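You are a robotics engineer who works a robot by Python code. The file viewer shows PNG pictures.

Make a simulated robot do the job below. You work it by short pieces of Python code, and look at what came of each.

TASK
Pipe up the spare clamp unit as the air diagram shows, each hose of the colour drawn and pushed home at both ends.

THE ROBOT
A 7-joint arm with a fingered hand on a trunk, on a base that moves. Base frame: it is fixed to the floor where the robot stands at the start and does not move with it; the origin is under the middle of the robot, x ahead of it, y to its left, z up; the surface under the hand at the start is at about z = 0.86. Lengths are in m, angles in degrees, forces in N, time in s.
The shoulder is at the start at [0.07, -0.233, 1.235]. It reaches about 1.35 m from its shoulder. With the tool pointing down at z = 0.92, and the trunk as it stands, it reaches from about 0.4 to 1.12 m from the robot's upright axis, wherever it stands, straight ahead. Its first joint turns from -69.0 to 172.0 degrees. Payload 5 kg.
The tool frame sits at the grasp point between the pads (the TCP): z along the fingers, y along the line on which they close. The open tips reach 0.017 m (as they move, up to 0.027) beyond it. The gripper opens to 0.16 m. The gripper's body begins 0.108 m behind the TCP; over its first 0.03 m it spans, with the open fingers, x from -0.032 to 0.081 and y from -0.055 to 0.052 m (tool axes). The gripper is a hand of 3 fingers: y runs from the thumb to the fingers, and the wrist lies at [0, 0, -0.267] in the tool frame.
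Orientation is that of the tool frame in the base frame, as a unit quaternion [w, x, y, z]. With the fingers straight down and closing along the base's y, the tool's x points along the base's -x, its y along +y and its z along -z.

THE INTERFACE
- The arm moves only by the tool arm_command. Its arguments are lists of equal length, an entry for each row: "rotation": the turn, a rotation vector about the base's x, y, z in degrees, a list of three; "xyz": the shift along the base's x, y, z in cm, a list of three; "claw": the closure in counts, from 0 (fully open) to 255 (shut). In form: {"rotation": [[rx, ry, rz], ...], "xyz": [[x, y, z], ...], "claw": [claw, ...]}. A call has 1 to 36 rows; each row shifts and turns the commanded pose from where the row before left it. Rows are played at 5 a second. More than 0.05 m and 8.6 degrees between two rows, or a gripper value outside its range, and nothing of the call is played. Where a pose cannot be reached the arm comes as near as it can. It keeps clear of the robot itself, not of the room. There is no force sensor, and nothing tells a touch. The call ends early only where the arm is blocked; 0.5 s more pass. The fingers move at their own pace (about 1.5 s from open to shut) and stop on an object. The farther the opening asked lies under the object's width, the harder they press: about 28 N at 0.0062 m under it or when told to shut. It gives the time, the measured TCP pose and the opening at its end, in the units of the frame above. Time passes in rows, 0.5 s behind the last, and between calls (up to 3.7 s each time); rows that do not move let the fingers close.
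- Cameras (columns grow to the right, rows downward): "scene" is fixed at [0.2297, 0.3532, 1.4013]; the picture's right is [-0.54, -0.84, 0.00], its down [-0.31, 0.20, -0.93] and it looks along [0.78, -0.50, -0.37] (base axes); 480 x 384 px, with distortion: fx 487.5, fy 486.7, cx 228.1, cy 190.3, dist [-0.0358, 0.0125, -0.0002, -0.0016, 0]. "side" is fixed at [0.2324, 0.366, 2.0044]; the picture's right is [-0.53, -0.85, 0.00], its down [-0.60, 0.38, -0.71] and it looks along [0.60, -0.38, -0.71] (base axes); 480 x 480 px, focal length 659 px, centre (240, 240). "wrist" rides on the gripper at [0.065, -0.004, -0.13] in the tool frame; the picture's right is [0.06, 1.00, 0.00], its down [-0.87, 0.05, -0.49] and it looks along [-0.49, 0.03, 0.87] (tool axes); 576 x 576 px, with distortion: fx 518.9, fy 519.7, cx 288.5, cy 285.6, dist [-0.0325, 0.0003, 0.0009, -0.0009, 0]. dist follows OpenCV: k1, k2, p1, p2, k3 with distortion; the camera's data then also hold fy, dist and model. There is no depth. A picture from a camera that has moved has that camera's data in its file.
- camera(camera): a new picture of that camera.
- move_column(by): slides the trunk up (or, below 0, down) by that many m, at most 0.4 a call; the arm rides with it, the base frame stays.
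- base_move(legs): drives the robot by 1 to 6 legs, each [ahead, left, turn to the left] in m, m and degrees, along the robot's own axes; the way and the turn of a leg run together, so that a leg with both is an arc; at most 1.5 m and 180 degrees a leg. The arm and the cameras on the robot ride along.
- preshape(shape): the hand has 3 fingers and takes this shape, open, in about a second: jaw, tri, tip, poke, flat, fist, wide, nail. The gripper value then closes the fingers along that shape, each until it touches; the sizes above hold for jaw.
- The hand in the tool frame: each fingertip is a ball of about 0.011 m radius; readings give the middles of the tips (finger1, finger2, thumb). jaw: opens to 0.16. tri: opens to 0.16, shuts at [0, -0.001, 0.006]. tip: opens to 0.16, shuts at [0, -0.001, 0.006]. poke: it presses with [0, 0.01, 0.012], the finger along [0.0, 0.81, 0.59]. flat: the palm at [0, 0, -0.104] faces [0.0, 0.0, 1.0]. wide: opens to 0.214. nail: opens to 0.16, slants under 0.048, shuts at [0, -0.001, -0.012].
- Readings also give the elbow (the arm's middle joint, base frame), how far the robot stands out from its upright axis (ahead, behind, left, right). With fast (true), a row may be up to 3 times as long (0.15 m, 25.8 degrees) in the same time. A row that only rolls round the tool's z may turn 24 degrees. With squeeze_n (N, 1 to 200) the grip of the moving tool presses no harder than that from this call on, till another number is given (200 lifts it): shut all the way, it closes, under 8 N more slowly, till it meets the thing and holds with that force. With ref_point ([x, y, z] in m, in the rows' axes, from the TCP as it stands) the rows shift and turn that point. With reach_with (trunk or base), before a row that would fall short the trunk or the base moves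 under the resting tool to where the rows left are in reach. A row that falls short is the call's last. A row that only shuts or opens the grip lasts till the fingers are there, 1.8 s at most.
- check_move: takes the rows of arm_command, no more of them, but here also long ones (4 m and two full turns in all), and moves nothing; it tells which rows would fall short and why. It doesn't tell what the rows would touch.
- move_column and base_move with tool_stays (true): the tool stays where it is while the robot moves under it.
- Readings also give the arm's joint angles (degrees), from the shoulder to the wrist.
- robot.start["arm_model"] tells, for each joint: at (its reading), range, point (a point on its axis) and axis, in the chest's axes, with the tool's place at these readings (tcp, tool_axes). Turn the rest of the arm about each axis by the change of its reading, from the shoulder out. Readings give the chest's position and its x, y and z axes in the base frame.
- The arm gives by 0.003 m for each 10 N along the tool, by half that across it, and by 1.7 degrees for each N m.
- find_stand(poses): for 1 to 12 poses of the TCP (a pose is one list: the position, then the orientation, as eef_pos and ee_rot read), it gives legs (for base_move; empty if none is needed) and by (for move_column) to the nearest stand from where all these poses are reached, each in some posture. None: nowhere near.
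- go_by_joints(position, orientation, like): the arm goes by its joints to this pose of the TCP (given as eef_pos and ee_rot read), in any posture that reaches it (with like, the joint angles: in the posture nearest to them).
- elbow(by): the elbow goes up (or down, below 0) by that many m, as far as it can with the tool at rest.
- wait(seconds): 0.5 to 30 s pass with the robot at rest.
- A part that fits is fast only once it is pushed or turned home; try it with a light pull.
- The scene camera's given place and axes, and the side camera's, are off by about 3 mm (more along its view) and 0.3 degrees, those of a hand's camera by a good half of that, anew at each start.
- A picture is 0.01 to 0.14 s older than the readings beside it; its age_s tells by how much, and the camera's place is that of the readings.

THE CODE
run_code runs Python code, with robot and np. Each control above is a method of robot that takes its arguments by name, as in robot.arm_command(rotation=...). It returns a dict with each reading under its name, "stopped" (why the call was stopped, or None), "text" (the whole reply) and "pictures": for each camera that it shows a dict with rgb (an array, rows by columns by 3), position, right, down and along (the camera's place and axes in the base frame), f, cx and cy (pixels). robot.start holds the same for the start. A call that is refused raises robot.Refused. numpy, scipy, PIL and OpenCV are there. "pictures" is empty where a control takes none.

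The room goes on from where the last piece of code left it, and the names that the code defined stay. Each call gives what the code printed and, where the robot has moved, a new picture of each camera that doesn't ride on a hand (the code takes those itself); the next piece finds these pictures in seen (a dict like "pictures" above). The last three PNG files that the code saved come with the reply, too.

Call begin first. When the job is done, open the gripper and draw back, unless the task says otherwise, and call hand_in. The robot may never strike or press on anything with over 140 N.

Request:
begin()

```text
The code runs in /workdir/runs/start0.
time: 0.0
eef_pos: [0.6573, -0.225, 1.1836]
ee_rot: [-0.001, 0.001, 1.0, 0.001]
gripper_width: 0.1601
shape: jaw
fingertips: [[0.0148, 0.0906, 0.0062], [-0.0152, 0.0895, 0.0071], [-0.0003, -0.0922, 0.0058]]
joint angles: [136.3, 40.3, -114.1, 114.1, -83.7, 34.0, 68.2]
elbow: [0.3949, -0.5682, 1.5482]
trunk travel left (down, up): [-0.625, 0.315]
robot x, y, heading: [-0.0049, 0.001, 0.3]
stands out: [0.72, 0.28, 0.28, 0.669]
chest position: [0.0046, -0.0048, 1.2347]
chest axes: [[1.0, 0.0, -0.0038], [0.0, 1.0, 0.004], [0.0038, -0.004, 1.0]]
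at 0 s; pictures: scene, side
```

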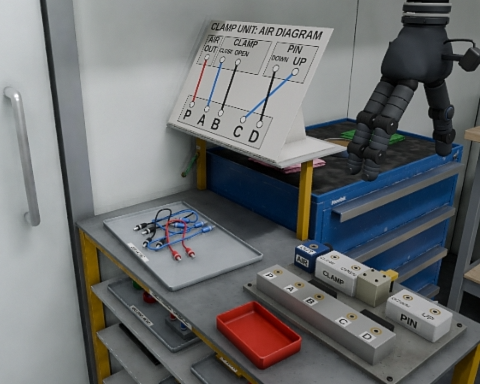

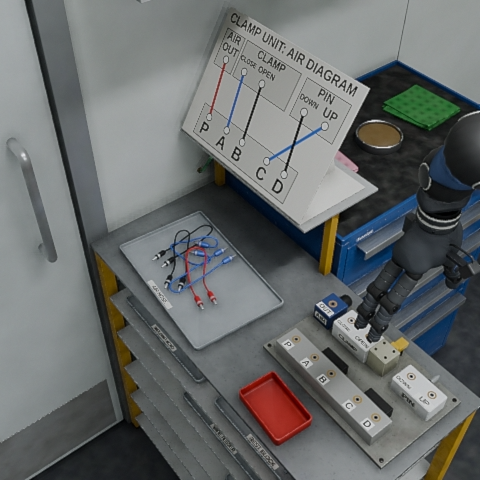

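```python
from PIL import Image
import cv2, json
print(robot.start.keys())
print(robot.start['arm_model'])
def save(p,name,crop=None,s=2):
    a=p['rgb'] if isinstance(p,dict) else p
    im=Image.fromarray(np.asarray(a).astype(np.uint8))
    if crop: im=im.crop(crop)
    im=im.resize((int(im.width*s),int(im.height*s)),Image.LANCZOS)
    im.save(name)
save(robot.start['pictures']['side'],'a.png',s=2.5)
save(robot.start['pictures']['scene'],'b.png',s=2.5)
r=robot.camera(camera='wrist')
print(r['text'])
p=r['pictures']['wrist']
print({k:v for k,v in p.items() if k!='rgb'})
save(p,'c.png',s=1.5)
```

```text
dict_keys(['stopped', 'text', 'time', 'eef_pos', 'ee_rot', 'gripper_width', 'shape', 'fingertips', 'joint angles', 'elbow', 'trunk travel left (down, up)', 'robot x, y, heading', 'stands out', 'chest position', 'chest axes', 'pictures', 'arm_model'])
{'at': [136.32, 40.26, -114.06, 114.06, -83.7, 34.05, 68.21], 'range': [[-66.0, 170.0], [-23.0, 147.0], [-147.0, 147.0], [2.0, 144.0], [-84.0, 84.0], [-115.0, 115.0], [-172.0, 172.0]], 'point': [[0.0653, -0.1404, 0.0014], [0.0653, -0.2283, 0.0017], [0.1537, -0.3368, 0.0954], [0.3865, -0.5637, 0.3197], [0.5964, -0.1937, 0.301], [0.6459, -0.2138, 0.2234], [0.6463, -0.2142, 0.1684]], 'axis': [[0.0, -1.0, 0.004], [0.7258, -0.0027, -0.6879], [0.5249, -0.6441, 0.5564], [-0.4814, 0.3144, 0.8181], [0.7655, -0.3038, 0.5672], [0.3714, 0.9285, -0.004], [0.0068, -0.007, -1.0]], 'slides': [False, False, False, False, False, False, False], 'tcp': [0.6478, -0.2157, -0.0433], 'tool_axes': [[-1.0, 0.0002, -0.0068], [0.0003, 1.0, -0.007], [0.0068, -0.007, -1.0]]}
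taken
{'position': array([ 0.591 , -0.2311,  1.3143]), 'right': array([-0.0624,  0.9981,  0.002 ]), 'down': array([0.8705, 0.0534, 0.4893]), 'along': array([ 0.4882,  0.0322, -0.8721]), 'f': 518.9, 'cx': 288.5, 'cy': 285.6, 'fy': 519.7, 'dist': array([-0.0325,  0.0003,  0.0009, -0.0009,  0.    ]), 'model': 'radial', 'age_s': 0.041}
at 0 s; pictures: a.png, b.png, c.png
```

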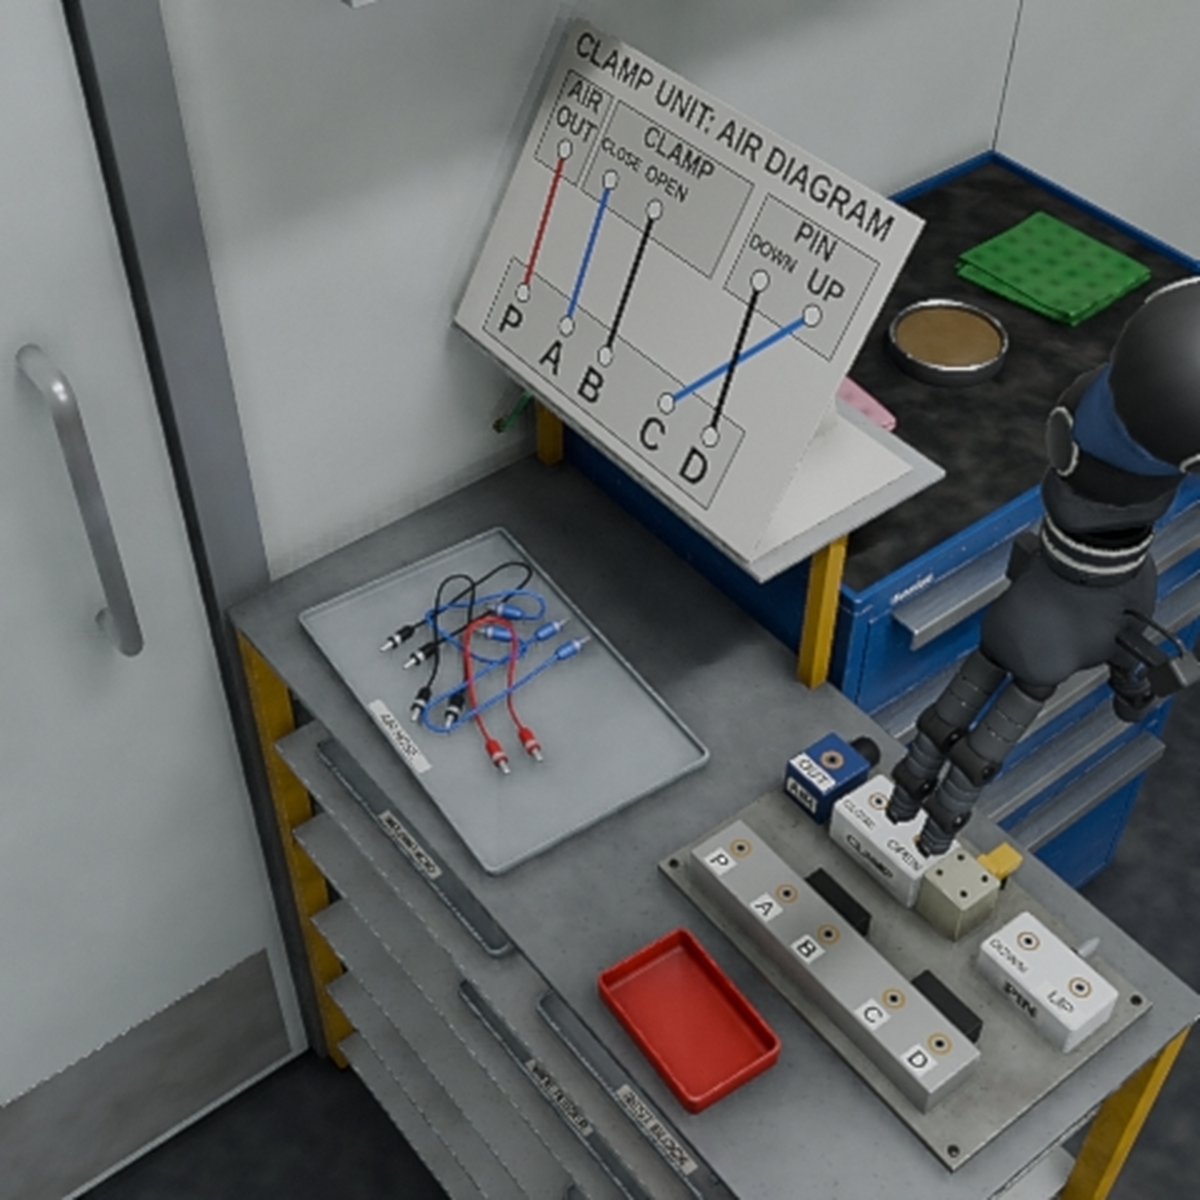

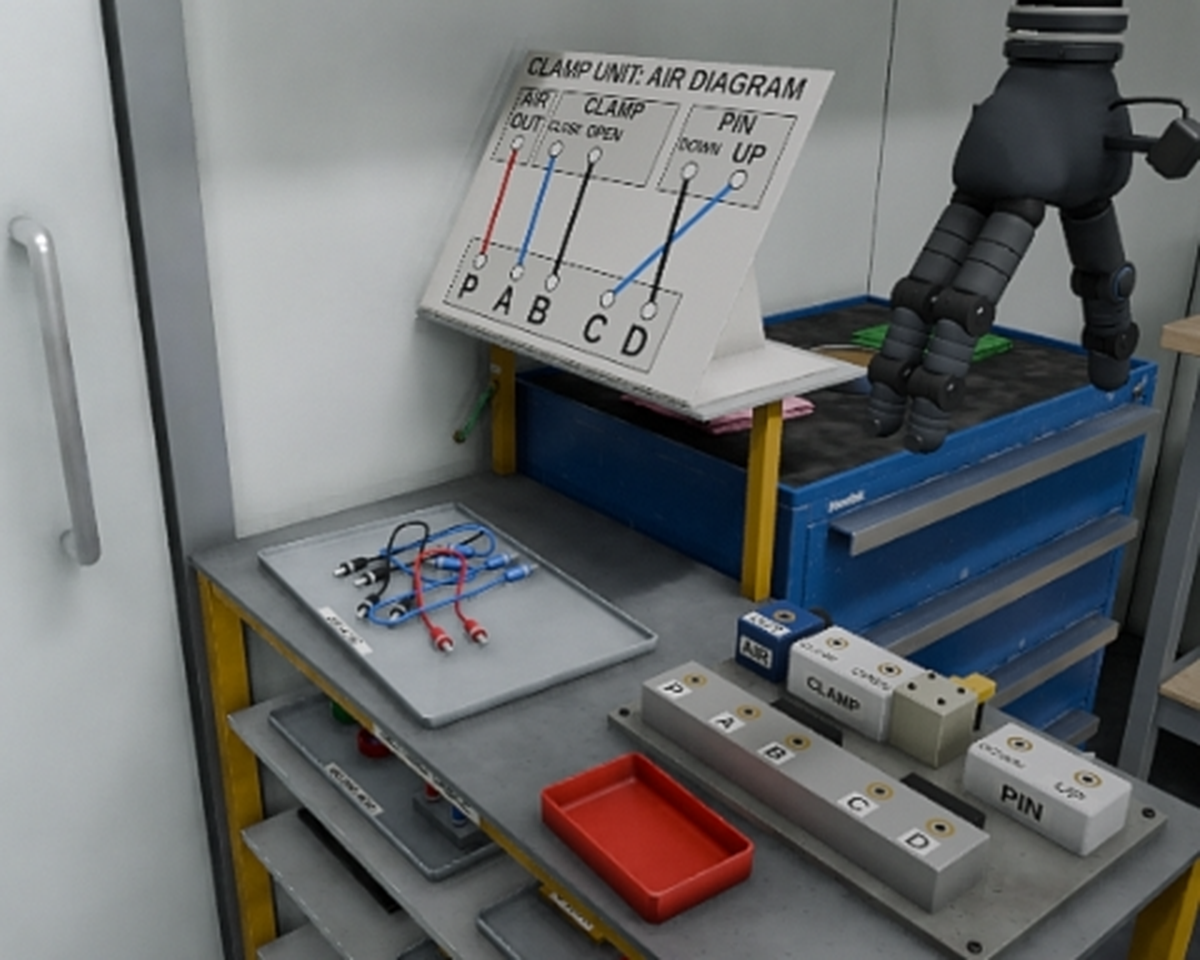

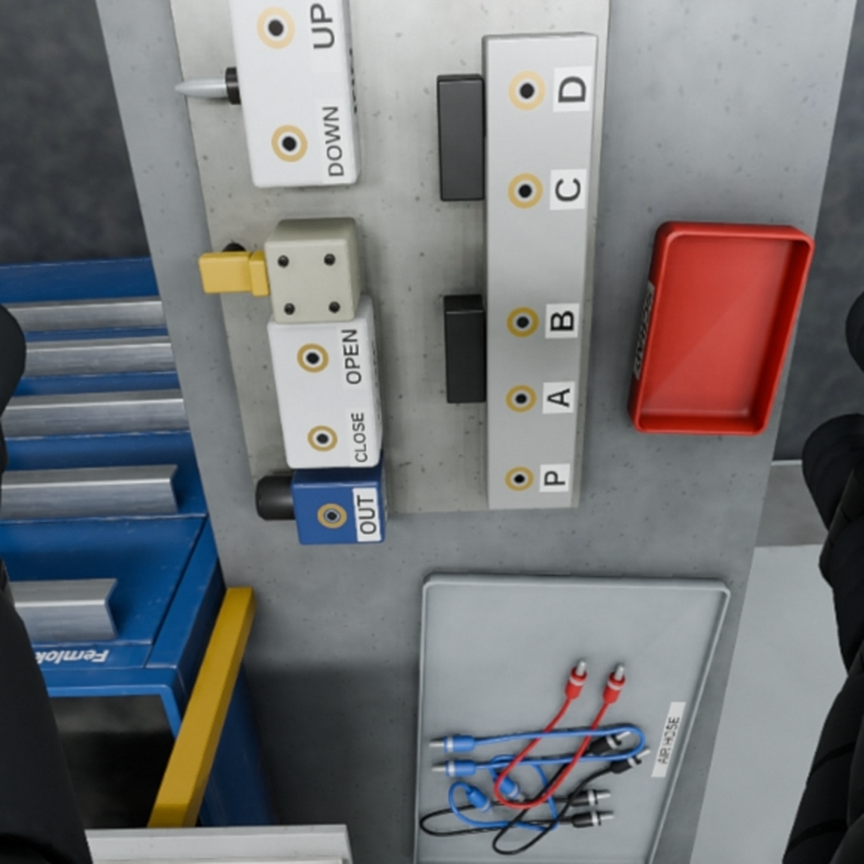

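```python
from scipy.spatial.transform import Rotation as Rot
np.set_printoptions(precision=4,suppress=True,linewidth=150)
def Kd(p):
    K=np.array([[p['f'],0,p['cx']],[0,p.get('fy',p['f']),p['cy']],[0,0,1.]])
    d=np.array(p.get('dist',np.zeros(5)),float)
    return K,d
def camR(p):
    M=np.array([p['right'],p['down'],p['along']],float).T
    U,_,Vt=np.linalg.svd(M); return U@Vt
def ray(p,uv):
    K,d=Kd(p)
    n=cv2.undistortPoints(np.array([[uv]],float),K,d)[0,0]
    v=camR(p)@np.array([n[0],n[1],1.]); return np.array(p['position'],float),v/np.linalg.norm(v)
def onz(p,uv,z):
    o,v=ray(p,uv); return o+v*(z-o[2])/v[2]
def proj(p,X):
    K,d=Kd(p); X=np.atleast_2d(np.array(X,float))
    c=(X-np.array(p['position']))@camR(p)
    uv,_=cv2.projectPoints(c,np.zeros(3),np.zeros(3),K,d)
    return uv[:,0] if len(X)>1 else uv[0,0]
def tri(obs):
    A=np.zeros((3,3));b=np.zeros(3)
    for p,uv in obs:
        o,v=ray(p,uv);M=np.eye(3)-np.outer(v,v);A+=M;b+=M@o
    X=np.linalg.solve(A,b)
    return X,[np.round(proj(p,X)-np.array(uv),1).tolist() for p,uv in obs]
w0=p; sc0=robot.start['pictures']['scene']; sd0=robot.start['pictures']['side']
def f(uv,s): return (np.array(uv)+.5)/s-.5
pts={'P':[(519,478),(695,680),(740,848)],'A':[(521,398),(749,712),(786,893)],'B':[(522,322),(797,743),(828,934)],'C':[(525,190),(879,791),(893,998)],'D':[(526,90),(940,827),(939,1044)],
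'OUT':[(331,515),(785,616),(832,760)],'CLOSE':[(322,438),(837,643),(878,801)],'DOWN':[(289,143),(1019,744),(1028,941)],'UP':[(276,27),(1088,779),(1080,988)],
'red1':[(577,682),(476,632),(530,742)],'red2':[(615,686),(441,639),(496,753)],
'trayc1':[(425,577),(657,640),(709,757)],'trayc2':[(729,582),(430,724),(495,873)]}
for k,(a,b,c) in pts.items():
    X,e=tri([(w0,f(a,1.5)),(sc0,f(b,2.5)),(sd0,f(c,2.5))]);print(k,X,e)
print(onz(w0,f((313,358),1.5),0.905))
for uv in [(228,608),(1198,1015),(730,1195),(545,455),(815,685)]: print(uv,onz(sd0,f(uv,2.5),0.86))
```

```text
P [ 0.8522 -0.1598  0.9093] [[0.7, 2.6], [0.3, 0.7], [0.6, 0.3]]
A [ 0.7963 -0.1653  0.9096] [[0.7, 2.4], [0.0, 0.5], [0.8, 0.4]]
B [ 0.7493 -0.1701  0.9081] [[0.6, 2.1], [0.4, 0.4], [0.4, 0.3]]
C [ 0.6773 -0.1768  0.9091] [[1.1, 2.6], [0.4, 0.4], [0.7, 0.2]]
D [ 0.6296 -0.1816  0.9088] [[1.5, 2.3], [0.3, 0.6], [0.8, -0.1]]
OUT [ 0.8806 -0.2754  0.9178] [[0.6, 2.0], [0.1, 0.5], [0.6, 0.2]]
CLOSE [ 0.8254 -0.2807  0.9175] [[0.6, 2.0], [0.1, 0.4], [0.6, 0.3]]
DOWN [ 0.6605 -0.2966  0.9111] [[1.1, 1.5], [0.2, 0.2], [0.5, 0.0]]
UP [ 0.6084 -0.3015  0.9112] [[1.0, 0.9], [-0.0, 0.2], [0.5, -0.1]]
red1 [ 1.0657 -0.0851  0.8735] [[-0.2, 2.3], [0.1, 0.4], [0.3, 0.7]]
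red2 [ 1.0703 -0.0532  0.8734] [[-0.1, 3.2], [0.1, 0.7], [0.4, 0.9]]
trayc1 [ 0.9682 -0.2119  0.8716] [[0.6, 3.7], [0.6, 1.0], [0.5, 0.5]]
trayc2 [0.9587 0.0122 0.8728] [[-0.1, 3.5], [0.7, 0.4], [0.1, 1.4]]
[ 0.778  -0.2876  0.905 ]
(228, 608) [1.3813 0.072  0.86  ]
(1198, 1015) [ 0.5593 -0.3928  0.86  ]
(730, 1195) [0.6351 0.0023 0.86  ]
(545, 455) [ 1.4148 -0.3079  0.86  ]
(815, 685) [ 0.9959 -0.3508  0.86  ]
at 0 s; pictures: none, as the robot has not moved
```

```python
for k,(b,c) in {'shelf near front':((703,419),(760,581)),'shelf near back':((866,371),(944,473)),'board top near':((833,71),(925,220)),'board top far':((531,51),(585,22)),'board low far':((419,311),(455,322)),'table far front':((192,560),(228,608)),'handle':((78,560),(130,652)),'tray far front':((259,555),(300,618)),'tray far back':((461,503),(500,528))}.items():
    print(k,*tri([(sc0,f(b,2.5)),(sd0,f(c,2.5))]))
def pose(r):
    q=r['ee_rot']; return np.array(r['eef_pos'],float),Rot.from_quat([q[1],q[2],q[3],q[0]])
def wxyz(R):
    q=R.as_quat(); return [float(q[3]),float(q[0]),float(q[1]),float(q[2])]
P0,R0=pose(robot.start)
print(R0.as_matrix())
print(robot.find_stand(poses=[[1.25,-0.1,0.9]+wxyz(R0),[0.62,-0.3,0.95]+wxyz(R0)]))
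```

```text
shelf near front [ 0.9696 -0.2512  1.0697] [[-0.2, -0.0], [0.2, 0.0]]
shelf near back [ 0.9933 -0.4642  1.0698] [[0.2, 0.0], [-0.2, -0.0]]
board top near [ 1.0026 -0.4026  1.3378] [[0.1, -0.0], [-0.1, -0.0]]
board top far [ 1.4065 -0.3548  1.3385] [[0.7, -0.0], [-0.9, 0.0]]
board low far [ 1.4111 -0.2102  1.0724] [[0.3, -0.0], [-0.3, 0.0]]
table far front [1.3868 0.0713 0.8546] [[0.3, -0.0], [-0.3, 0.1]]
handle [1.3268 0.186  0.9098] [[1.6, -0.3], [-1.5, 0.5]]
tray far front [1.3153 0.0236 0.8768] [[0.0, -0.0], [-0.0, 0.0]]
tray far back [ 1.3209 -0.2027  0.8785] [[-1.0, 0.1], [1.1, -0.1]]
[[-1.     0.002 -0.002]
 [ 0.002  1.     0.002]
 [ 0.002  0.002 -1.   ]]
{'stopped': None, 'text': 'legs: [[0.375, 0.3, 0.0]]\nby: 0.0', 'legs': [[0.375, 0.3, 0.0]], 'by': 0.0, 'pictures': {}}
at 0 s; pictures: scene, side
```

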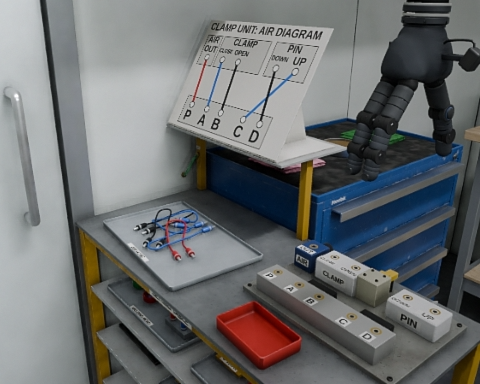

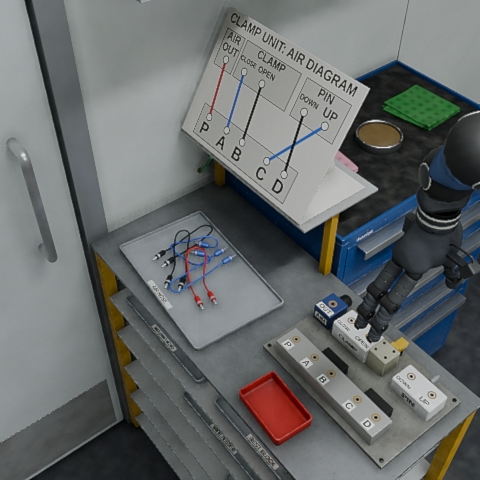

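```python
class S: pass
S.P=P0.copy(); S.R=R0; S.claw=0; S.last=robot.start
def rows_to(P1,R1,Pa=None,Ra=None,step=0.03,astep=6.0,nmin=1):
    Pa=S.P if Pa is None else Pa; Ra=S.R if Ra is None else Ra
    d=np.array(P1,float)-Pa; rv=(R1*Ra.inv()).as_rotvec(degrees=True)
    n=max(nmin,int(np.ceil(np.linalg.norm(d)/step-1e-9)),int(np.ceil(np.linalg.norm(rv)/astep-1e-9)))
    return [(rv/n).tolist()]*n,[(d*100/n).tolist()]*n
def rep(r,tag=''):
    P,R=pose(r)
    print(tag,'t',r['time'],'P',P,'err mm',np.round((P-S.P)*1000,1),'rot err',np.round((R*S.R.inv()).as_rotvec(degrees=True),1),'w',r['gripper_width'],'stop',r['stopped'],'q',r['joint angles'])
def move(P1=None,R1=None,claw=None,step=0.03,astep=6.0,nmin=1,quiet=False,**kw):
    P1=S.P.copy() if P1 is None else np.array(P1,float); R1=S.R if R1 is None else R1
    if claw is not None: S.claw=claw
    ro,xy=rows_to(P1,R1,step=step,astep=astep,nmin=nmin)
    for i in range(0,len(ro),36):
        r=robot.arm_command(rotation=ro[i:i+36],xyz=xy[i:i+36],claw=[int(S.claw)]*len(ro[i:i+36]),**kw)
        S.last=r
        if r['stopped']: break
    S.P=P1; S.R=R1
    if not quiet or r['stopped']: rep(r)
    if r['stopped']:
        print(r['text']); S.P,S.R=pose(r)
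        raise RuntimeError('stopped')
    return r
def check(P1,R1):
    ro,xy=rows_to(P1,R1,step=0.05,astep=8.5)
    if len(ro)>36: ro,xy=rows_to(P1,R1,step=0.15,astep=20)
    return robot.check_move(rotation=ro,xyz=xy,claw=[int(S.claw)]*len(ro))['text']
def cam(n='wrist'): return robot.camera(camera=n)['pictures'][n]
Rd=Rot.from_matrix(np.diag([-1.,1,-1]))
print(check([1.02,-0.08,1.05],Rd))
r=move([0.85,-0.08,1.15],Rd)
print(r['text'])
```

```text
every row is in reach
fingertips at the last pose, as now bent (base frame): [[1.003, 0.011, 1.045], [1.033, 0.011, 1.045], [1.018, -0.171, 1.047]]
 t 2.9 P [ 0.8489 -0.0774  1.1512] err mm [-1.1  2.6  1.2] rot err [ 0.1  0.1 -0.1] w 0.1602 stop None q [130.6, 15.3, -126.2, 84.6, -70.7, 40.6, 63.6]
time: 2.9
eef_pos: [0.8489, -0.0774, 1.1512]
ee_rot: [-0.001, 0.001, 1.0, 0.001]
gripper_width: 0.1602
shape: jaw
fingertips: [[0.0154, 0.0895, 0.0057], [-0.0157, 0.0896, 0.0057], [-0.0003, -0.0922, 0.0058]]
joint angles: [130.6, 15.3, -126.2, 84.6, -70.7, 40.6, 63.6]
elbow: [0.5008, -0.3532, 1.5748]
joints allow a turn about the tool's z of: [110.0, -250.0]
trunk travel left (down, up): [-0.625, 0.315]
robot x, y, heading: [-0.0049, 0.001, 0.3]
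stands out: [0.914, 0.28, 0.28, 0.454]
chest position: [0.0066, -0.0032, 1.2338]
chest axes: [[1.0, 0.0002, -0.005], [-0.0002, 1.0, 0.0025], [0.005, -0.0025, 1.0]]
at 3 s; pictures: scene, side
```

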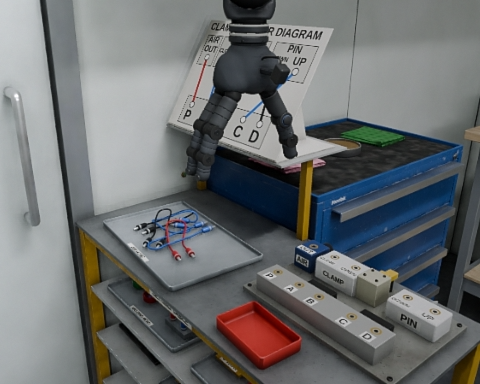

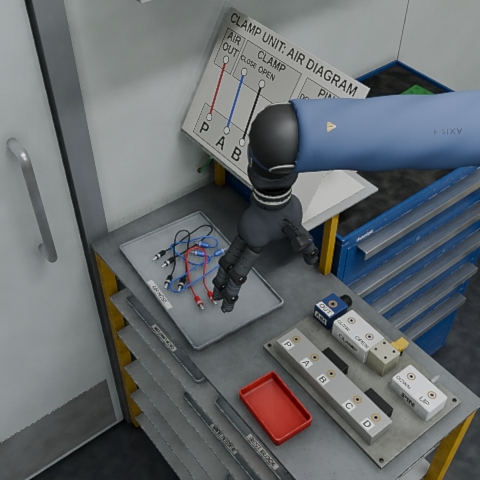

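```python
w1=cam()
r=move([1.06,-0.08,1.01],Rd)
w2=cam(); save(w2,'a.png',s=2)
save(w1,'b.png',s=2)
```

```text
t 6.0 P [ 1.058  -0.0808  1.0107] err mm [-2.  -0.8  0.7] rot err [ 0.1  0.1 -0.1] w 0.1602 stop None q [109.6, -3.6, -144.0, 37.4, -68.9, 54.8, 42.0]
at 6 s; pictures: scene, side, a.png, b.png
```

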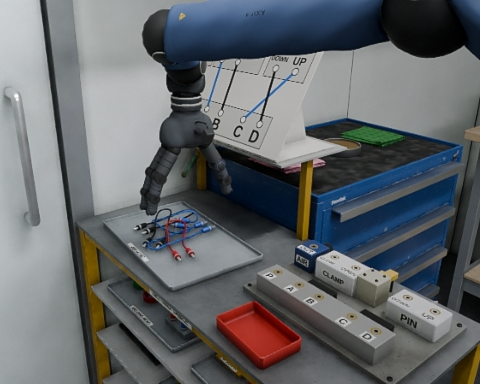

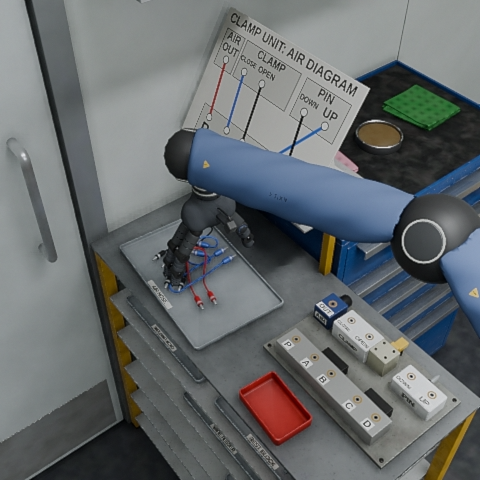

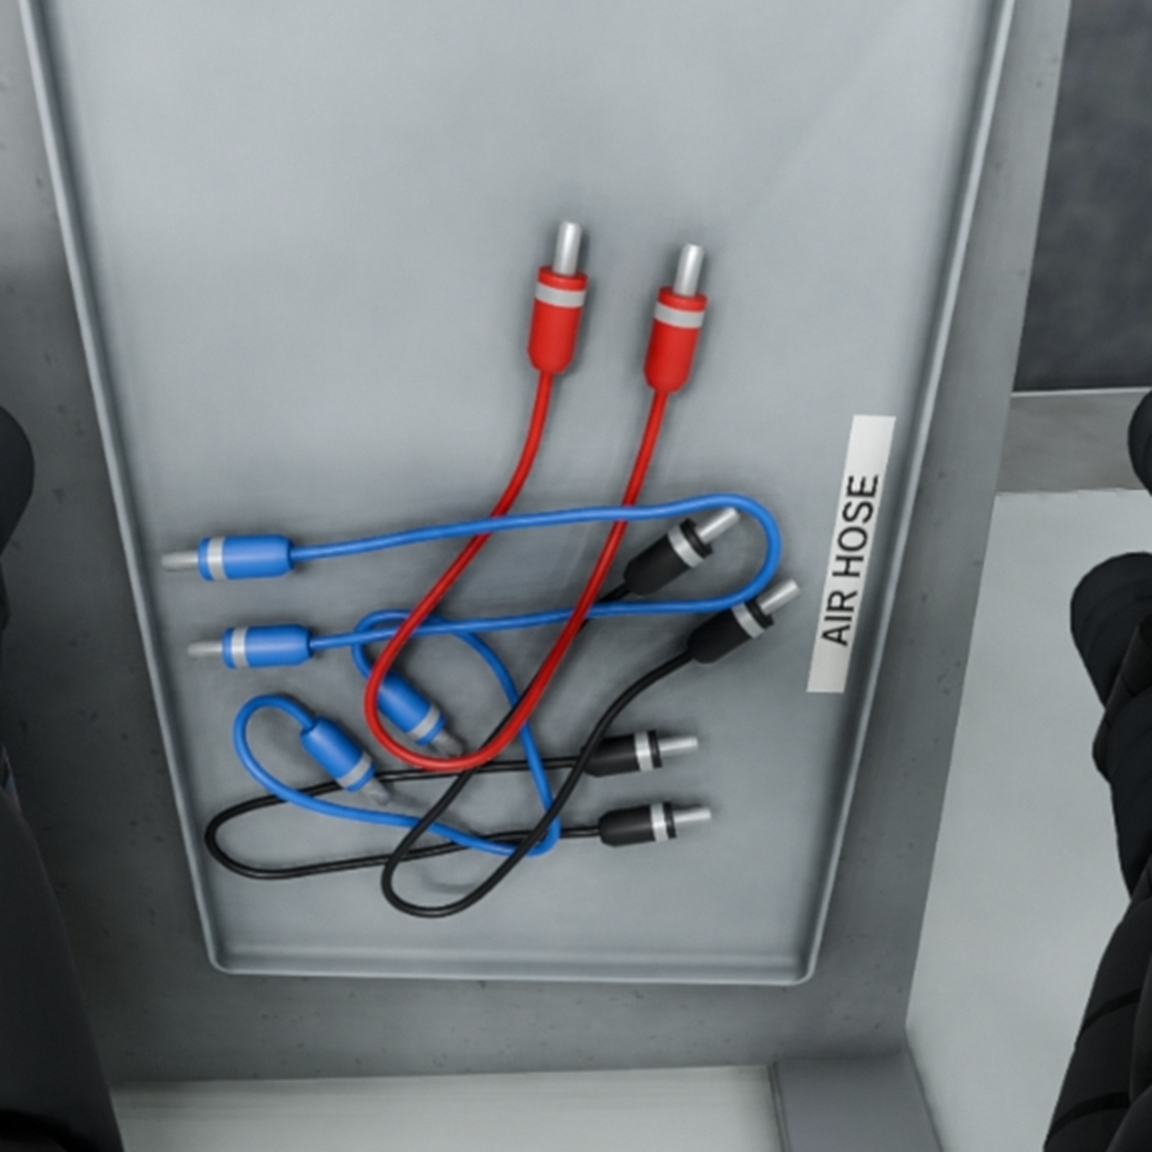

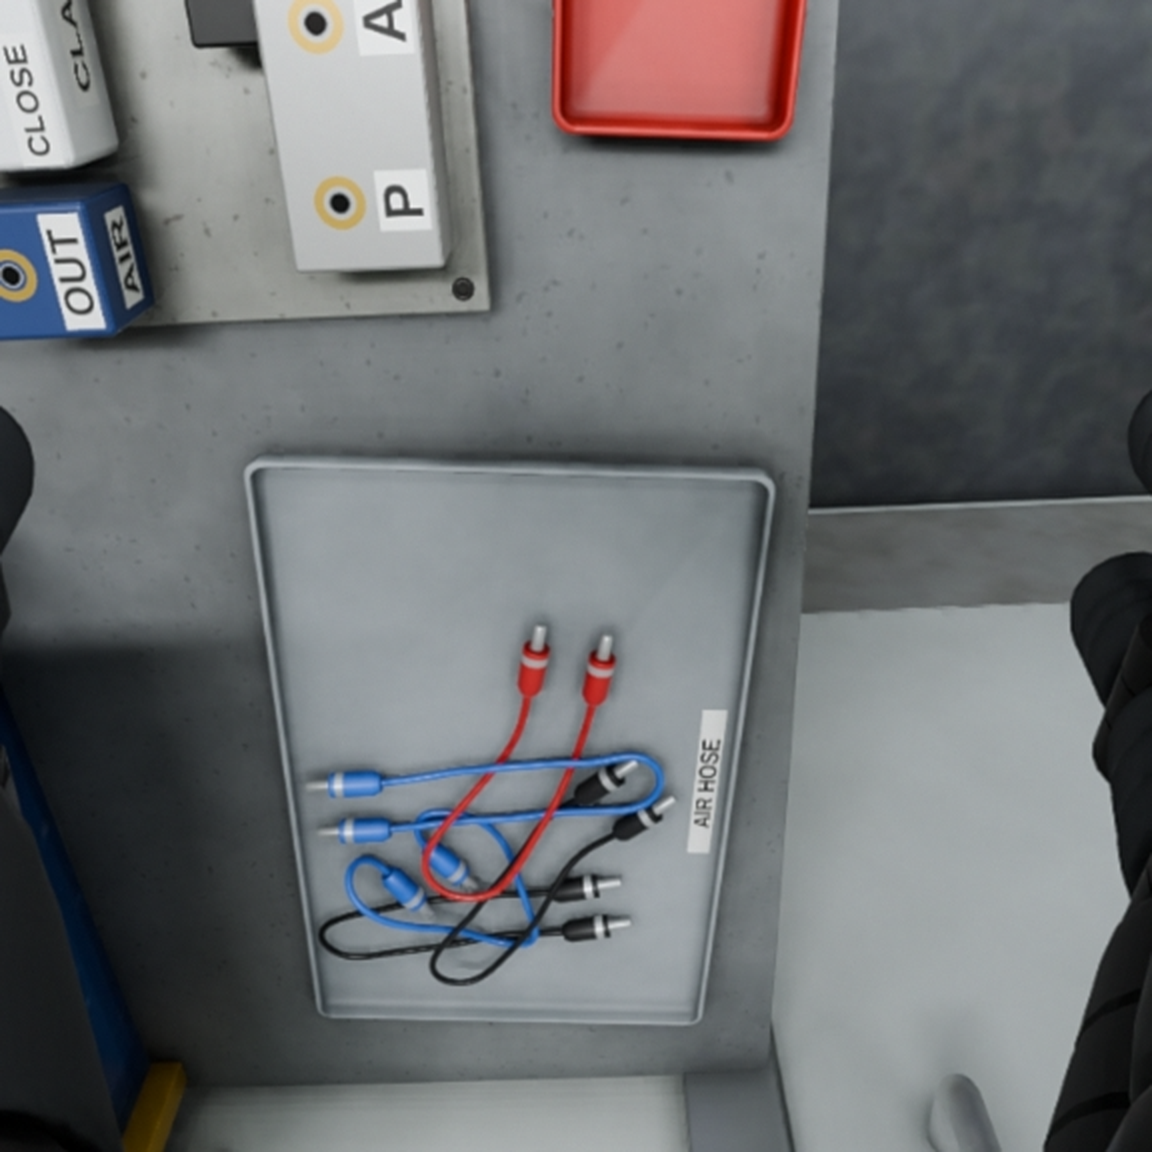

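```python
pl={'r1 tip':((570,224),(540,628)),'r1 back':((547,374),(529,696)),'r1 ring':((561,296),(535,662)),'r2 tip':((693,247),(606,636)),'r2 back':((661,392),(593,705)),
'b1a tip':((164,561),(306,786)),'b1a back':((292,555),(383,783)),'b1b tip':((190,650),(318,832)),'b1b back':((310,645),(390,829)),
'k1a tip':((737,513),(636,765)),'k1a back':((628,585),(576,799)),'k1b tip':((797,586),(674,802)),'k1b back':((692,652),(616,835)),
'k2a tip':((697,743),(621,883)),'k2b tip':((710,814),(630,922)),'k2b back':((600,829),(563,933)),'b2a tip':((384,799),(428,915)),'b2a back':((307,725),(386,873))}
for k,(a,b) in pl.items(): print(k,*tri([(w2,f(a,2)),(w1,f(b,2))]))
for a,b in [((535,296),(587,296)),((555,250),(579,250)),((539,400),(553,400)),((570,224),(564,274)),((564,274),(547,374))]:
    print(np.linalg.norm(onz(w2,f(a,2),0.872)-onz(w2,f(b,2),0.872)))
def plen(l,z=0.872): 
    X=np.array([onz(w2,f(u,2),z) for u in l]); return np.linalg.norm(np.diff(X,axis=0),axis=1).sum()
print('red',plen([(547,374),(530,450),(490,530),(420,615),(375,685),(378,735),(420,762),(470,762),(520,720),(580,615),(625,510),(661,392)],0.88))
print('blue1',plen([(292,555),(490,525),(660,510),(730,498),(770,530),(765,580),(720,605),(580,614),(310,645)],0.877))
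print('black1',plen([(628,585),(570,635),(470,770),(390,865),(392,900),(440,912),(490,885),(550,820),(610,715),(692,652)],0.877))
print('black2',plen([(590,762),(380,777),(260,802),(212,830),(225,862),(270,874),(400,860),(520,836),(600,829)]))
move([0.85,-0.08,1.12],Rd)
for sh in ['tip','tri','nail','jaw']:
    r=robot.preshape(shape=sh); print(sh,r['fingertips'],r['gripper_width'])
    for c in [200,255]:
        r=move(claw=c,quiet=True); print(c,r['fingertips'],r['gripper_width'])
        if c==200: globals()['im_'+sh]=cam()['rgb']; globals()['sc_'+sh]=cam('scene')['rgb'][0:240,150:350]
    S.claw=0
save(np.vstack([np.hstack([im_tip,im_tri]),np.hstack([im_nail,im_jaw])]),'a.png',s=1)
save(np.hstack([sc_tip,sc_tri,sc_nail,sc_jaw]),'b.png',s=2)
```

```text
r1 tip [ 1.045  -0.0831  0.8721] [[0.3, 0.0], [-0.2, -0.0]]
r1 back [ 1.0846 -0.0868  0.8717] [[0.5, 0.0], [-0.3, -0.0]]
r1 ring [ 1.0626 -0.0845  0.8745] [[0.1, 0.0], [-0.0, -0.0]]
r2 tip [ 1.049  -0.0515  0.8699] [[-0.2, -0.0], [0.1, 0.0]]
r2 back [ 1.0874 -0.0556  0.8726] [[0.7, 0.2], [-0.4, -0.1]]
b1a tip [ 1.1512 -0.1997  0.8682] [[-0.4, 0.2], [0.2, -0.1]]
b1a back [ 1.1454 -0.1598  0.8701] [[0.4, -0.2], [-0.2, 0.1]]
b1b tip [ 1.1833 -0.1957  0.8678] [[-0.2, 0.2], [0.1, -0.1]]
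b1b back [ 1.1787 -0.1573  0.8681] [[-0.0, 0.0], [0.0, -0.0]]
k1a tip [ 1.1202 -0.0313  0.8768] [[-0.2, -0.1], [0.1, 0.0]]
k1a back [ 1.1483 -0.0597  0.8721] [[-0.2, -0.0], [0.1, 0.0]]
k1b tip [ 1.1427 -0.0101  0.8773] [[0.4, 0.2], [-0.2, -0.1]]
k1b back [ 1.1697 -0.0377  0.8744] [[0.4, 0.2], [-0.3, -0.1]]
k2a tip [ 1.2058 -0.0319  0.8731] [[0.1, 0.1], [-0.1, -0.0]]
k2b tip [ 1.2352 -0.0242  0.8738] [[-0.3, -0.2], [0.2, 0.1]]
k2b back [ 1.2373 -0.0616  0.8814] [[-0.1, -0.0], [0.0, 0.0]]
b2a tip [ 1.2402 -0.1366  0.8694] [[-1.5, 0.6], [0.9, -0.4]]
b2a back [ 1.209  -0.1599  0.8701] [[-0.3, 0.1], [0.2, -0.1]]
0.013501742559217737
0.006104036155760169
0.0038168607565983587
0.012584702010863058
0.027115372620427184
red 0.3053735352559598
blue1 0.2994128230966615
black1 0.31611300934608
black2 0.28839236234402654
 t 8.8 P [ 0.8471 -0.0808  1.1223] err mm [-2.9 -0.8  2.3] rot err [ 0.1  0.1 -0.1] w 0.1602 stop None q [126.5, 17.6, -121.6, 85.6, -73.9, 35.7, 63.4]
tip [[0.0154, 0.0895, 0.0057], [-0.0157, 0.0896, 0.0057], [-0.0003, -0.0922, 0.0058]] 0.1602
200 [[0.0144, 0.0276, 0.0058], [-0.0157, 0.027, 0.0065], [-0.0006, -0.0284, 0.0045]] 0.0345
255 [[0.0148, 0.0054, 0.0035], [-0.015, 0.0051, 0.0038], [-0.0005, -0.0038, 0.0019]] 0.0
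tri [[0.0152, 0.0869, 0.0083], [-0.014, 0.087, 0.0077], [-0.0007, -0.0852, 0.0077]] 0.1599
200 [[0.015, 0.0223, 0.0053], [-0.0148, 0.0218, 0.0053], [0.0008, -0.0254, 0.0033]] 0.0322
255 [[0.0149, 0.0042, 0.0053], [-0.0153, 0.0039, 0.0057], [-0.0001, -0.0077, 0.0028]] 0.0001
nail [[0.0143, 0.0861, 0.0078], [-0.0147, 0.0864, 0.0078], [0.0004, -0.0876, 0.007]] 0.1598
200 [[0.0157, 0.029, -0.0114], [-0.0154, 0.0278, -0.0118], [0.0001, -0.0288, -0.0129]] 0.0353
255 [[0.0149, 0.0042, -0.0121], [-0.015, 0.0036, -0.0133], [-0.0002, -0.0085, -0.015]] 0.0003
jaw [[0.015, 0.0829, 0.008], [-0.0152, 0.0835, 0.008], [0.0002, -0.0877, 0.006]] 0.1495
200 [[0.0146, 0.027, 0.0061], [-0.0154, 0.0272, 0.0056], [0.0005, -0.0286, 0.0044]] 0.0337
255 [[0.0147, 0.0045, 0.0032], [-0.0154, 0.0042, 0.0039], [-0.0004, -0.0049, 0.0028]] 0.0
at 32 s; pictures: scene, side, a.png, b.png
```

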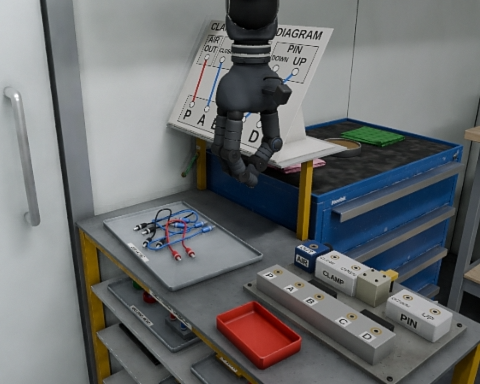

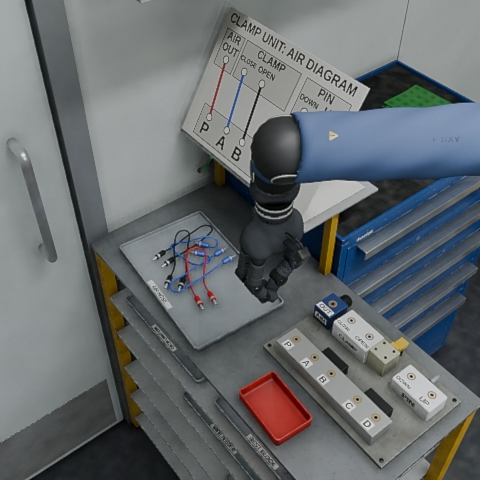

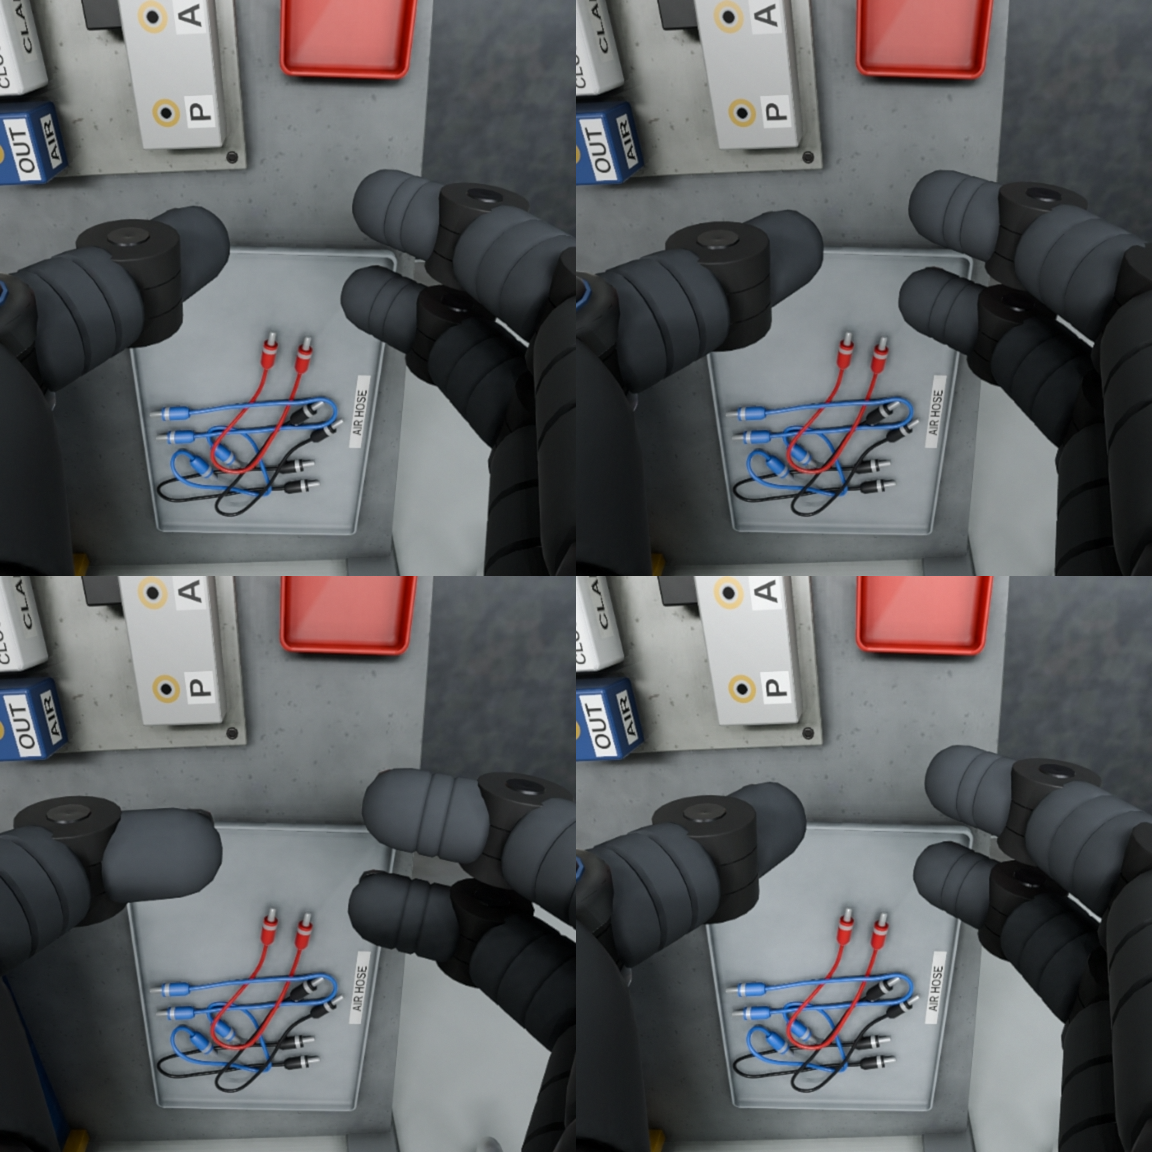

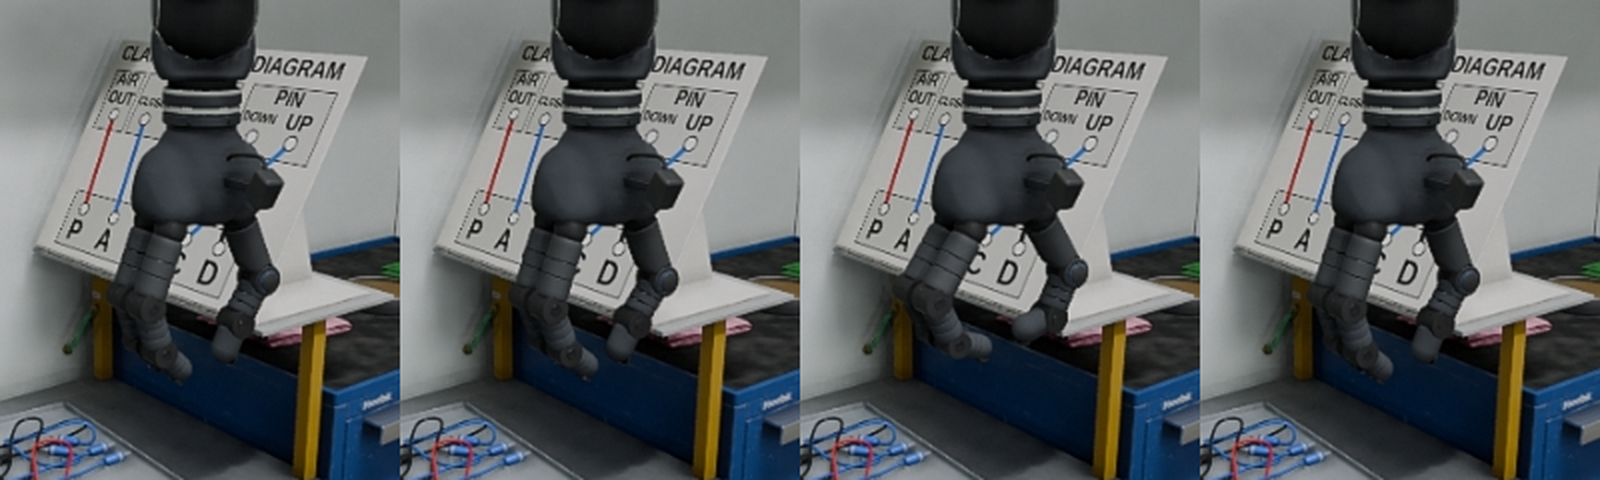

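```python
import time
S.claw=200
move([0.65,0.1,1.25],Rot.from_euler('z',50,degrees=True)*Rd)
a=cam()
move([0.62,0.15,1.25],Rot.from_euler('z',70,degrees=True)*Rot.from_euler('y',-20,degrees=True)*Rd,claw=0)
b=cam()
save(np.hstack([a['rgb'],b['rgb']]),'a.png',s=1.3)
for uv in [(288,100),(288,288),(288,500),(100,288),(480,288)]: print(uv,onz(a,uv,0),onz(b,uv,0))
```

```text
 t 35.2 P [0.6485 0.1017 1.2519] err mm [-1.5  1.7  1.9] rot err [ 0.3 -0.1 -0. ] w 0.0333 stop None q [142.4, 9.2, -113.4, 100.5, -66.2, 47.9, 41.0]
 t 36.7 P [0.6162 0.1517 1.2507] err mm [-3.8  1.7  0.7] rot err [-0.2 -0.2 -0.1] w 0.16 stop None q [138.2, 18.9, -104.9, 112.5, -52.1, 31.8, 37.0]
(288, 100) [0.751  0.2418 0.    ] [0.839  0.7739 0.    ]
(288, 288) [1.0813 0.6867 0.    ] [1.0768 1.5594 0.    ]
(288, 500) [1.6676 1.4774 0.    ] [1.8099 3.9844 0.    ]
(100, 288) [1.5465 0.3411 0.    ] [1.8201 1.3591 0.    ]
(480, 288) [0.6045 1.0403 0.    ] [0.3379 1.7578 0.    ]
at 37 s; pictures: scene, side, a.png
```

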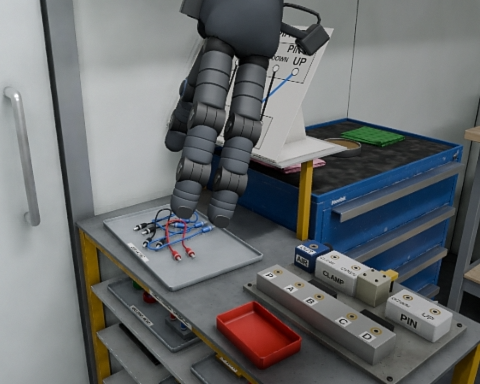

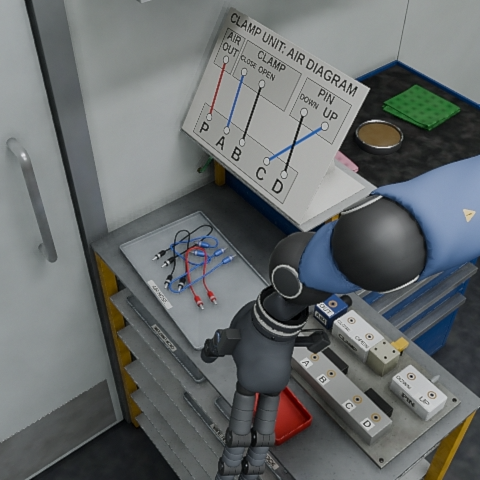

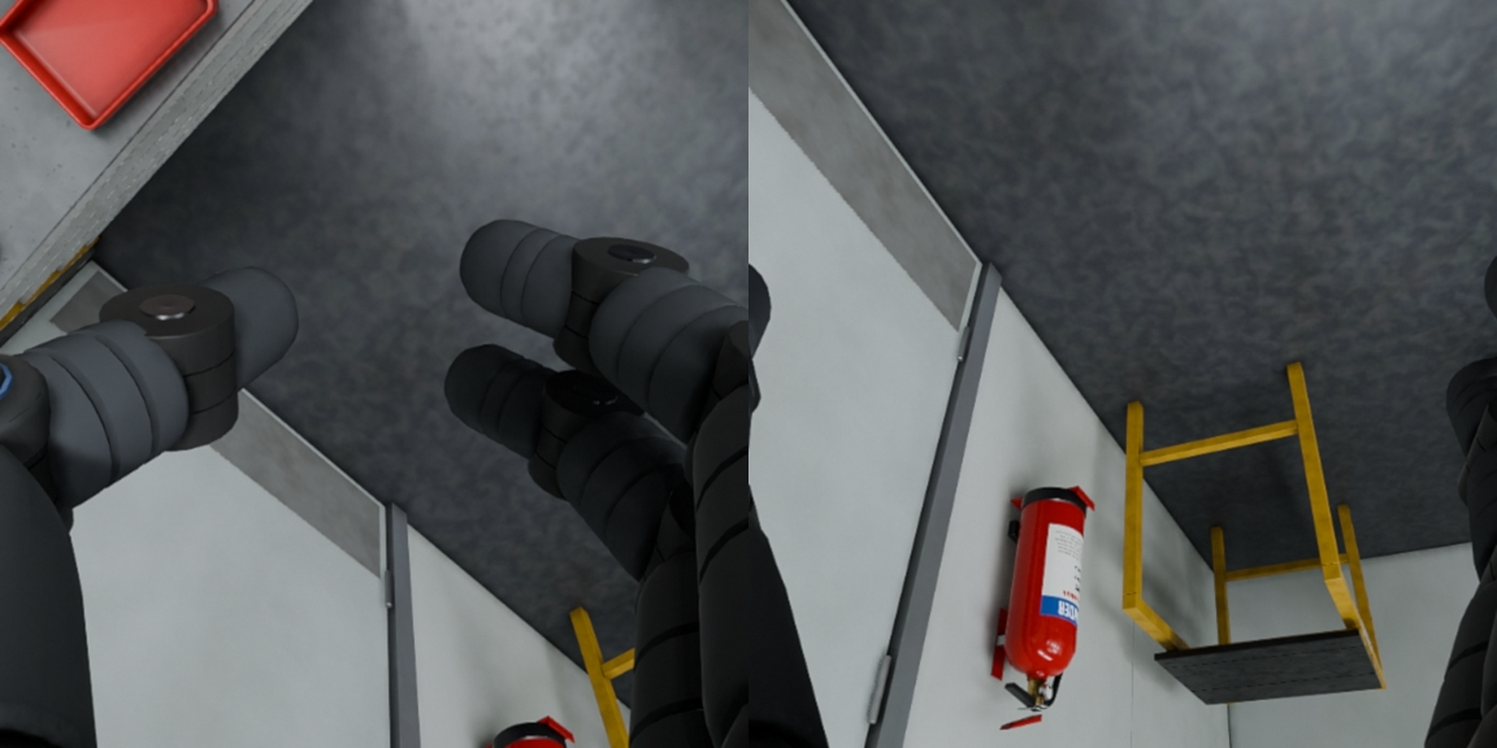

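```python
from scipy.optimize import least_squares
AM=robot.start['arm_model']
Q0=np.array(AM['at']);QR=np.array(AM['range']);AP=np.array(AM['point']);AX=np.array(AM['axis']);AX/=np.linalg.norm(AX,axis=1)[:,None]
TC=np.array(AM['tcp']);TA=np.array(AM['tool_axes']).T
def rod(k,t):
    K=np.array([[0,-k[2],k[1]],[k[2],0,-k[0]],[-k[1],k[0],0]]);return np.eye(3)+np.sin(t)*K+(1-np.cos(t))*K@K
def fk(q):
    R=np.eye(3);t=np.zeros(3);pts=[];axs=[]
    for i in range(7):
        pts.append(R@AP[i]+t);axs.append(R@AX[i])
        Ri=rod(AX[i],np.radians(q[i]-Q0[i]));t=t+R@(AP[i]-Ri@AP[i]);R=R@Ri
    return R@TC+t,R@TA,np.array(pts),np.array(axs)
r=S.last
C=np.array(r['chest axes']).T; p_,R_,pts_,_=fk(r['joint angles'])
print(C@p_+r['chest position'],r['eef_pos'],r['elbow'],C@pts_[3]+r['chest position']); print(C@R_, pose(r)[1].as_matrix())
def ik(P,R,stand,q0,iters=150):
    x,y,h,z=stand; C=rod([0,0,1],np.radians(h)); Pc=C.T@(np.array(P)-[x,y,z]);Rc=C.T@R.as_matrix()
    q=np.array(q0,float); mid=QR.mean(1); half=(QR[:,1]-QR[:,0])/2
    for it in range(iters):
        p,Rm,pts,ax=fk(q)
        e=np.r_[Pc-p,0.3*Rot.from_matrix(Rc@Rm.T).as_rotvec()]
        J=np.vstack([np.cross(ax,p-pts).T,0.3*ax.T])
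        Ji=J.T@np.linalg.inv(J@J.T+1e-4*np.eye(6))
        g=-((q-mid)/half)**5*0.3*(it<iters-15)
        dq=Ji@e+(np.eye(7)-Ji@J)@g
        m=np.abs(dq).max()
        if m>0.3:dq*=0.3/m
        q=np.clip(q+np.degrees(dq),QR[:,0],QR[:,1])
    p,Rm,pts,ax=fk(q); e=np.r_[Pc-p,0.3*Rot.from_matrix(Rc@Rm.T).as_rotvec()]
    return q,np.linalg.norm(e),np.minimum(q-QR[:,0],QR[:,1]-q).min(),(C@pts.T).T+[x,y,z]
# plug frame in tool: pinch between thumb and finger2 (x=-0.015); a=stem direction, u=pinch axis
def grasp_frame(theta,roll=25):
    u=np.array([-np.sin(np.radians(roll)),np.cos(np.radians(roll)),0]); v=np.array([u[1],-u[0],0]); z=np.array([0,0,1.])
    a=np.cos(np.radians(theta))*z+np.sin(np.radians(theta))*v
    n=np.cos(np.radians(theta))*v-np.sin(np.radians(theta))*z   # up at pick
    return a,u,n
def R_pick(yaw,theta=35,roll=25):
    a,u,n=grasp_frame(theta,roll); A=np.array([np.cos(np.radians(yaw)),np.sin(np.radians(yaw)),0]);N=np.array([0,0,1.])
    return Rot.from_matrix(np.c_[A,N,np.cross(A,N)]@np.c_[a,n,np.cross(a,n)].T)
def R_ins(lean,theta=35,roll=25):
    a,u,n=grasp_frame(theta,roll); N=np.array([np.cos(np.radians(lean)),np.sin(np.radians(lean)),0]);A=np.array([0,0,-1.])
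    return Rot.from_matrix(np.c_[A,N,np.cross(A,N)]@np.c_[a,n,np.cross(a,n)].T)
seeds=[Q0,[60,30,-60,90,0,40,0],[30,20,0,90,0,0,0],[100,40,-90,90,-40,40,-100],[40,30,-30,90,40,-40,100]]
def best(P,R,st):
    o=[ik(P,R,st,s,60) for s in seeds]; o=[x for x in o if x[1]<2e-3]
    return max(o,key=lambda x:x[2]) if o else None
for st in [(0.95,0.55,-90,1.235),(0.95,0.55,-90,1.45),(0.55,0.5,-45,1.35),(0.15,0.05,0,1.35)]:
    print(st)
    for name,P,F in [('pick',[1.0,-0.08,0.88],R_pick),('ins',[0.8,-0.22,0.93],R_ins)]:
        s=''
        for y in range(-180,180,45):
            b=best(P,F(y),st); s+=f' {y}:'+('--' if b is None else f'{b[2]:.0f}/{b[3][3][2]:.2f}')
        print(name,s)
```

```text
[0.6121 0.1561 1.2534] [0.6162, 0.1517, 1.2507] [0.4374, -0.3793, 1.6329] [ 0.4396 -0.3784  1.6347]
[[-0.3227 -0.9382  0.1251]
 [-0.884   0.346   0.3146]
 [-0.3384 -0.0091 -0.941 ]] [[-0.3209 -0.9393  0.1212]
 [-0.8839  0.343   0.318 ]
 [-0.3403 -0.005  -0.9403]]
(0.95, 0.55, -90, 1.235)
pick  -180:-- -135:-- -90:3/1.46 -45:8/0.89 0:25/1.01 45:26/1.20 90:4/1.39 135:--
ins  -180:25/1.25 -135:18/1.36 -90:-- -45:0/1.45 0:3/1.48 45:8/1.49 90:15/1.35 135:25/1.21
(0.95, 0.55, -90, 1.45)
pick  -180:-- -135:-- -90:21/0.89 -45:24/0.91 0:39/1.15 45:26/1.29 90:-- 135:--
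ins  -180:31/1.33 -135:21/1.42 -90:3/1.47 -45:0/1.47 0:2/1.50 45:7/1.50 90:21/1.32 135:34/1.27
(0.55, 0.5, -45, 1.35)
pick  -180:-- -135:-- -90:0/1.45 -45:20/0.80 0:25/0.91 45:38/1.16 90:21/1.31 135:--
ins  -180:23/1.24 -135:24/1.31 -90:13/1.40 -45:7/1.48 0:0/1.49 45:3/1.51 90:5/1.48 135:14/1.27
(0.15, 0.05, 0, 1.35)
pick  -180:-- -135:-- -90:-- -45:0/1.42 0:31/0.82 45:39/1.07 90:33/1.19 135:6/1.34
ins  -180:9/1.31 -135:17/1.23 -90:27/1.30 -45:15/1.39 0:10/1.48 45:-- 90:4/1.52 135:6/1.51
at 37 s; pictures: none, as the robot has not moved
```

```python
r=robot.wait(seconds=1); rep(r)
Rl=Rot.from_euler('z',125,degrees=True)*Rot.from_euler('y',-25,degrees=True)*Rd
print(check([0.6,0.0,1.3],Rl))
move([0.6,0.0,1.3],Rl)
a=cam(); save(a,'a.png',s=1.3)
print(proj(a,[[0.23,0.353,1.4],[0.23,0.353,1.0],[0.23,0.353,0.],[0,0.6,0],[0.5,0.6,0]]))
```

```text
t 37.7 P [0.6162 0.1515 1.2512] err mm [-3.8  1.5  1.2] rot err [ 0.  -0.1 -0.1] w 0.1596 stop None q [138.1, 19.1, -104.8, 112.5, -51.9, 31.8, 37.0]
every row is in reach
fingertips at the last pose, as now bent (base frame): [[0.529, -0.06, 1.289], [0.513, -0.038, 1.301], [0.671, 0.056, 1.297]]
 t 40.1 P [0.5975 0.0031 1.3031] err mm [-2.5  3.1  3.1] rot err [ 0.5 -0.3  0.1] w 0.1596 stop None q [144.3, 29.9, -117.0, 108.5, -47.8, 60.9, -28.3]
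[[357.0551 661.5742]
 [345.6986 314.7873]
 [332.8281 -17.5921]
 [334.1904  96.7466]
 [192.0778  -9.4008]]
at 40 s; pictures: scene, side, a.png
```

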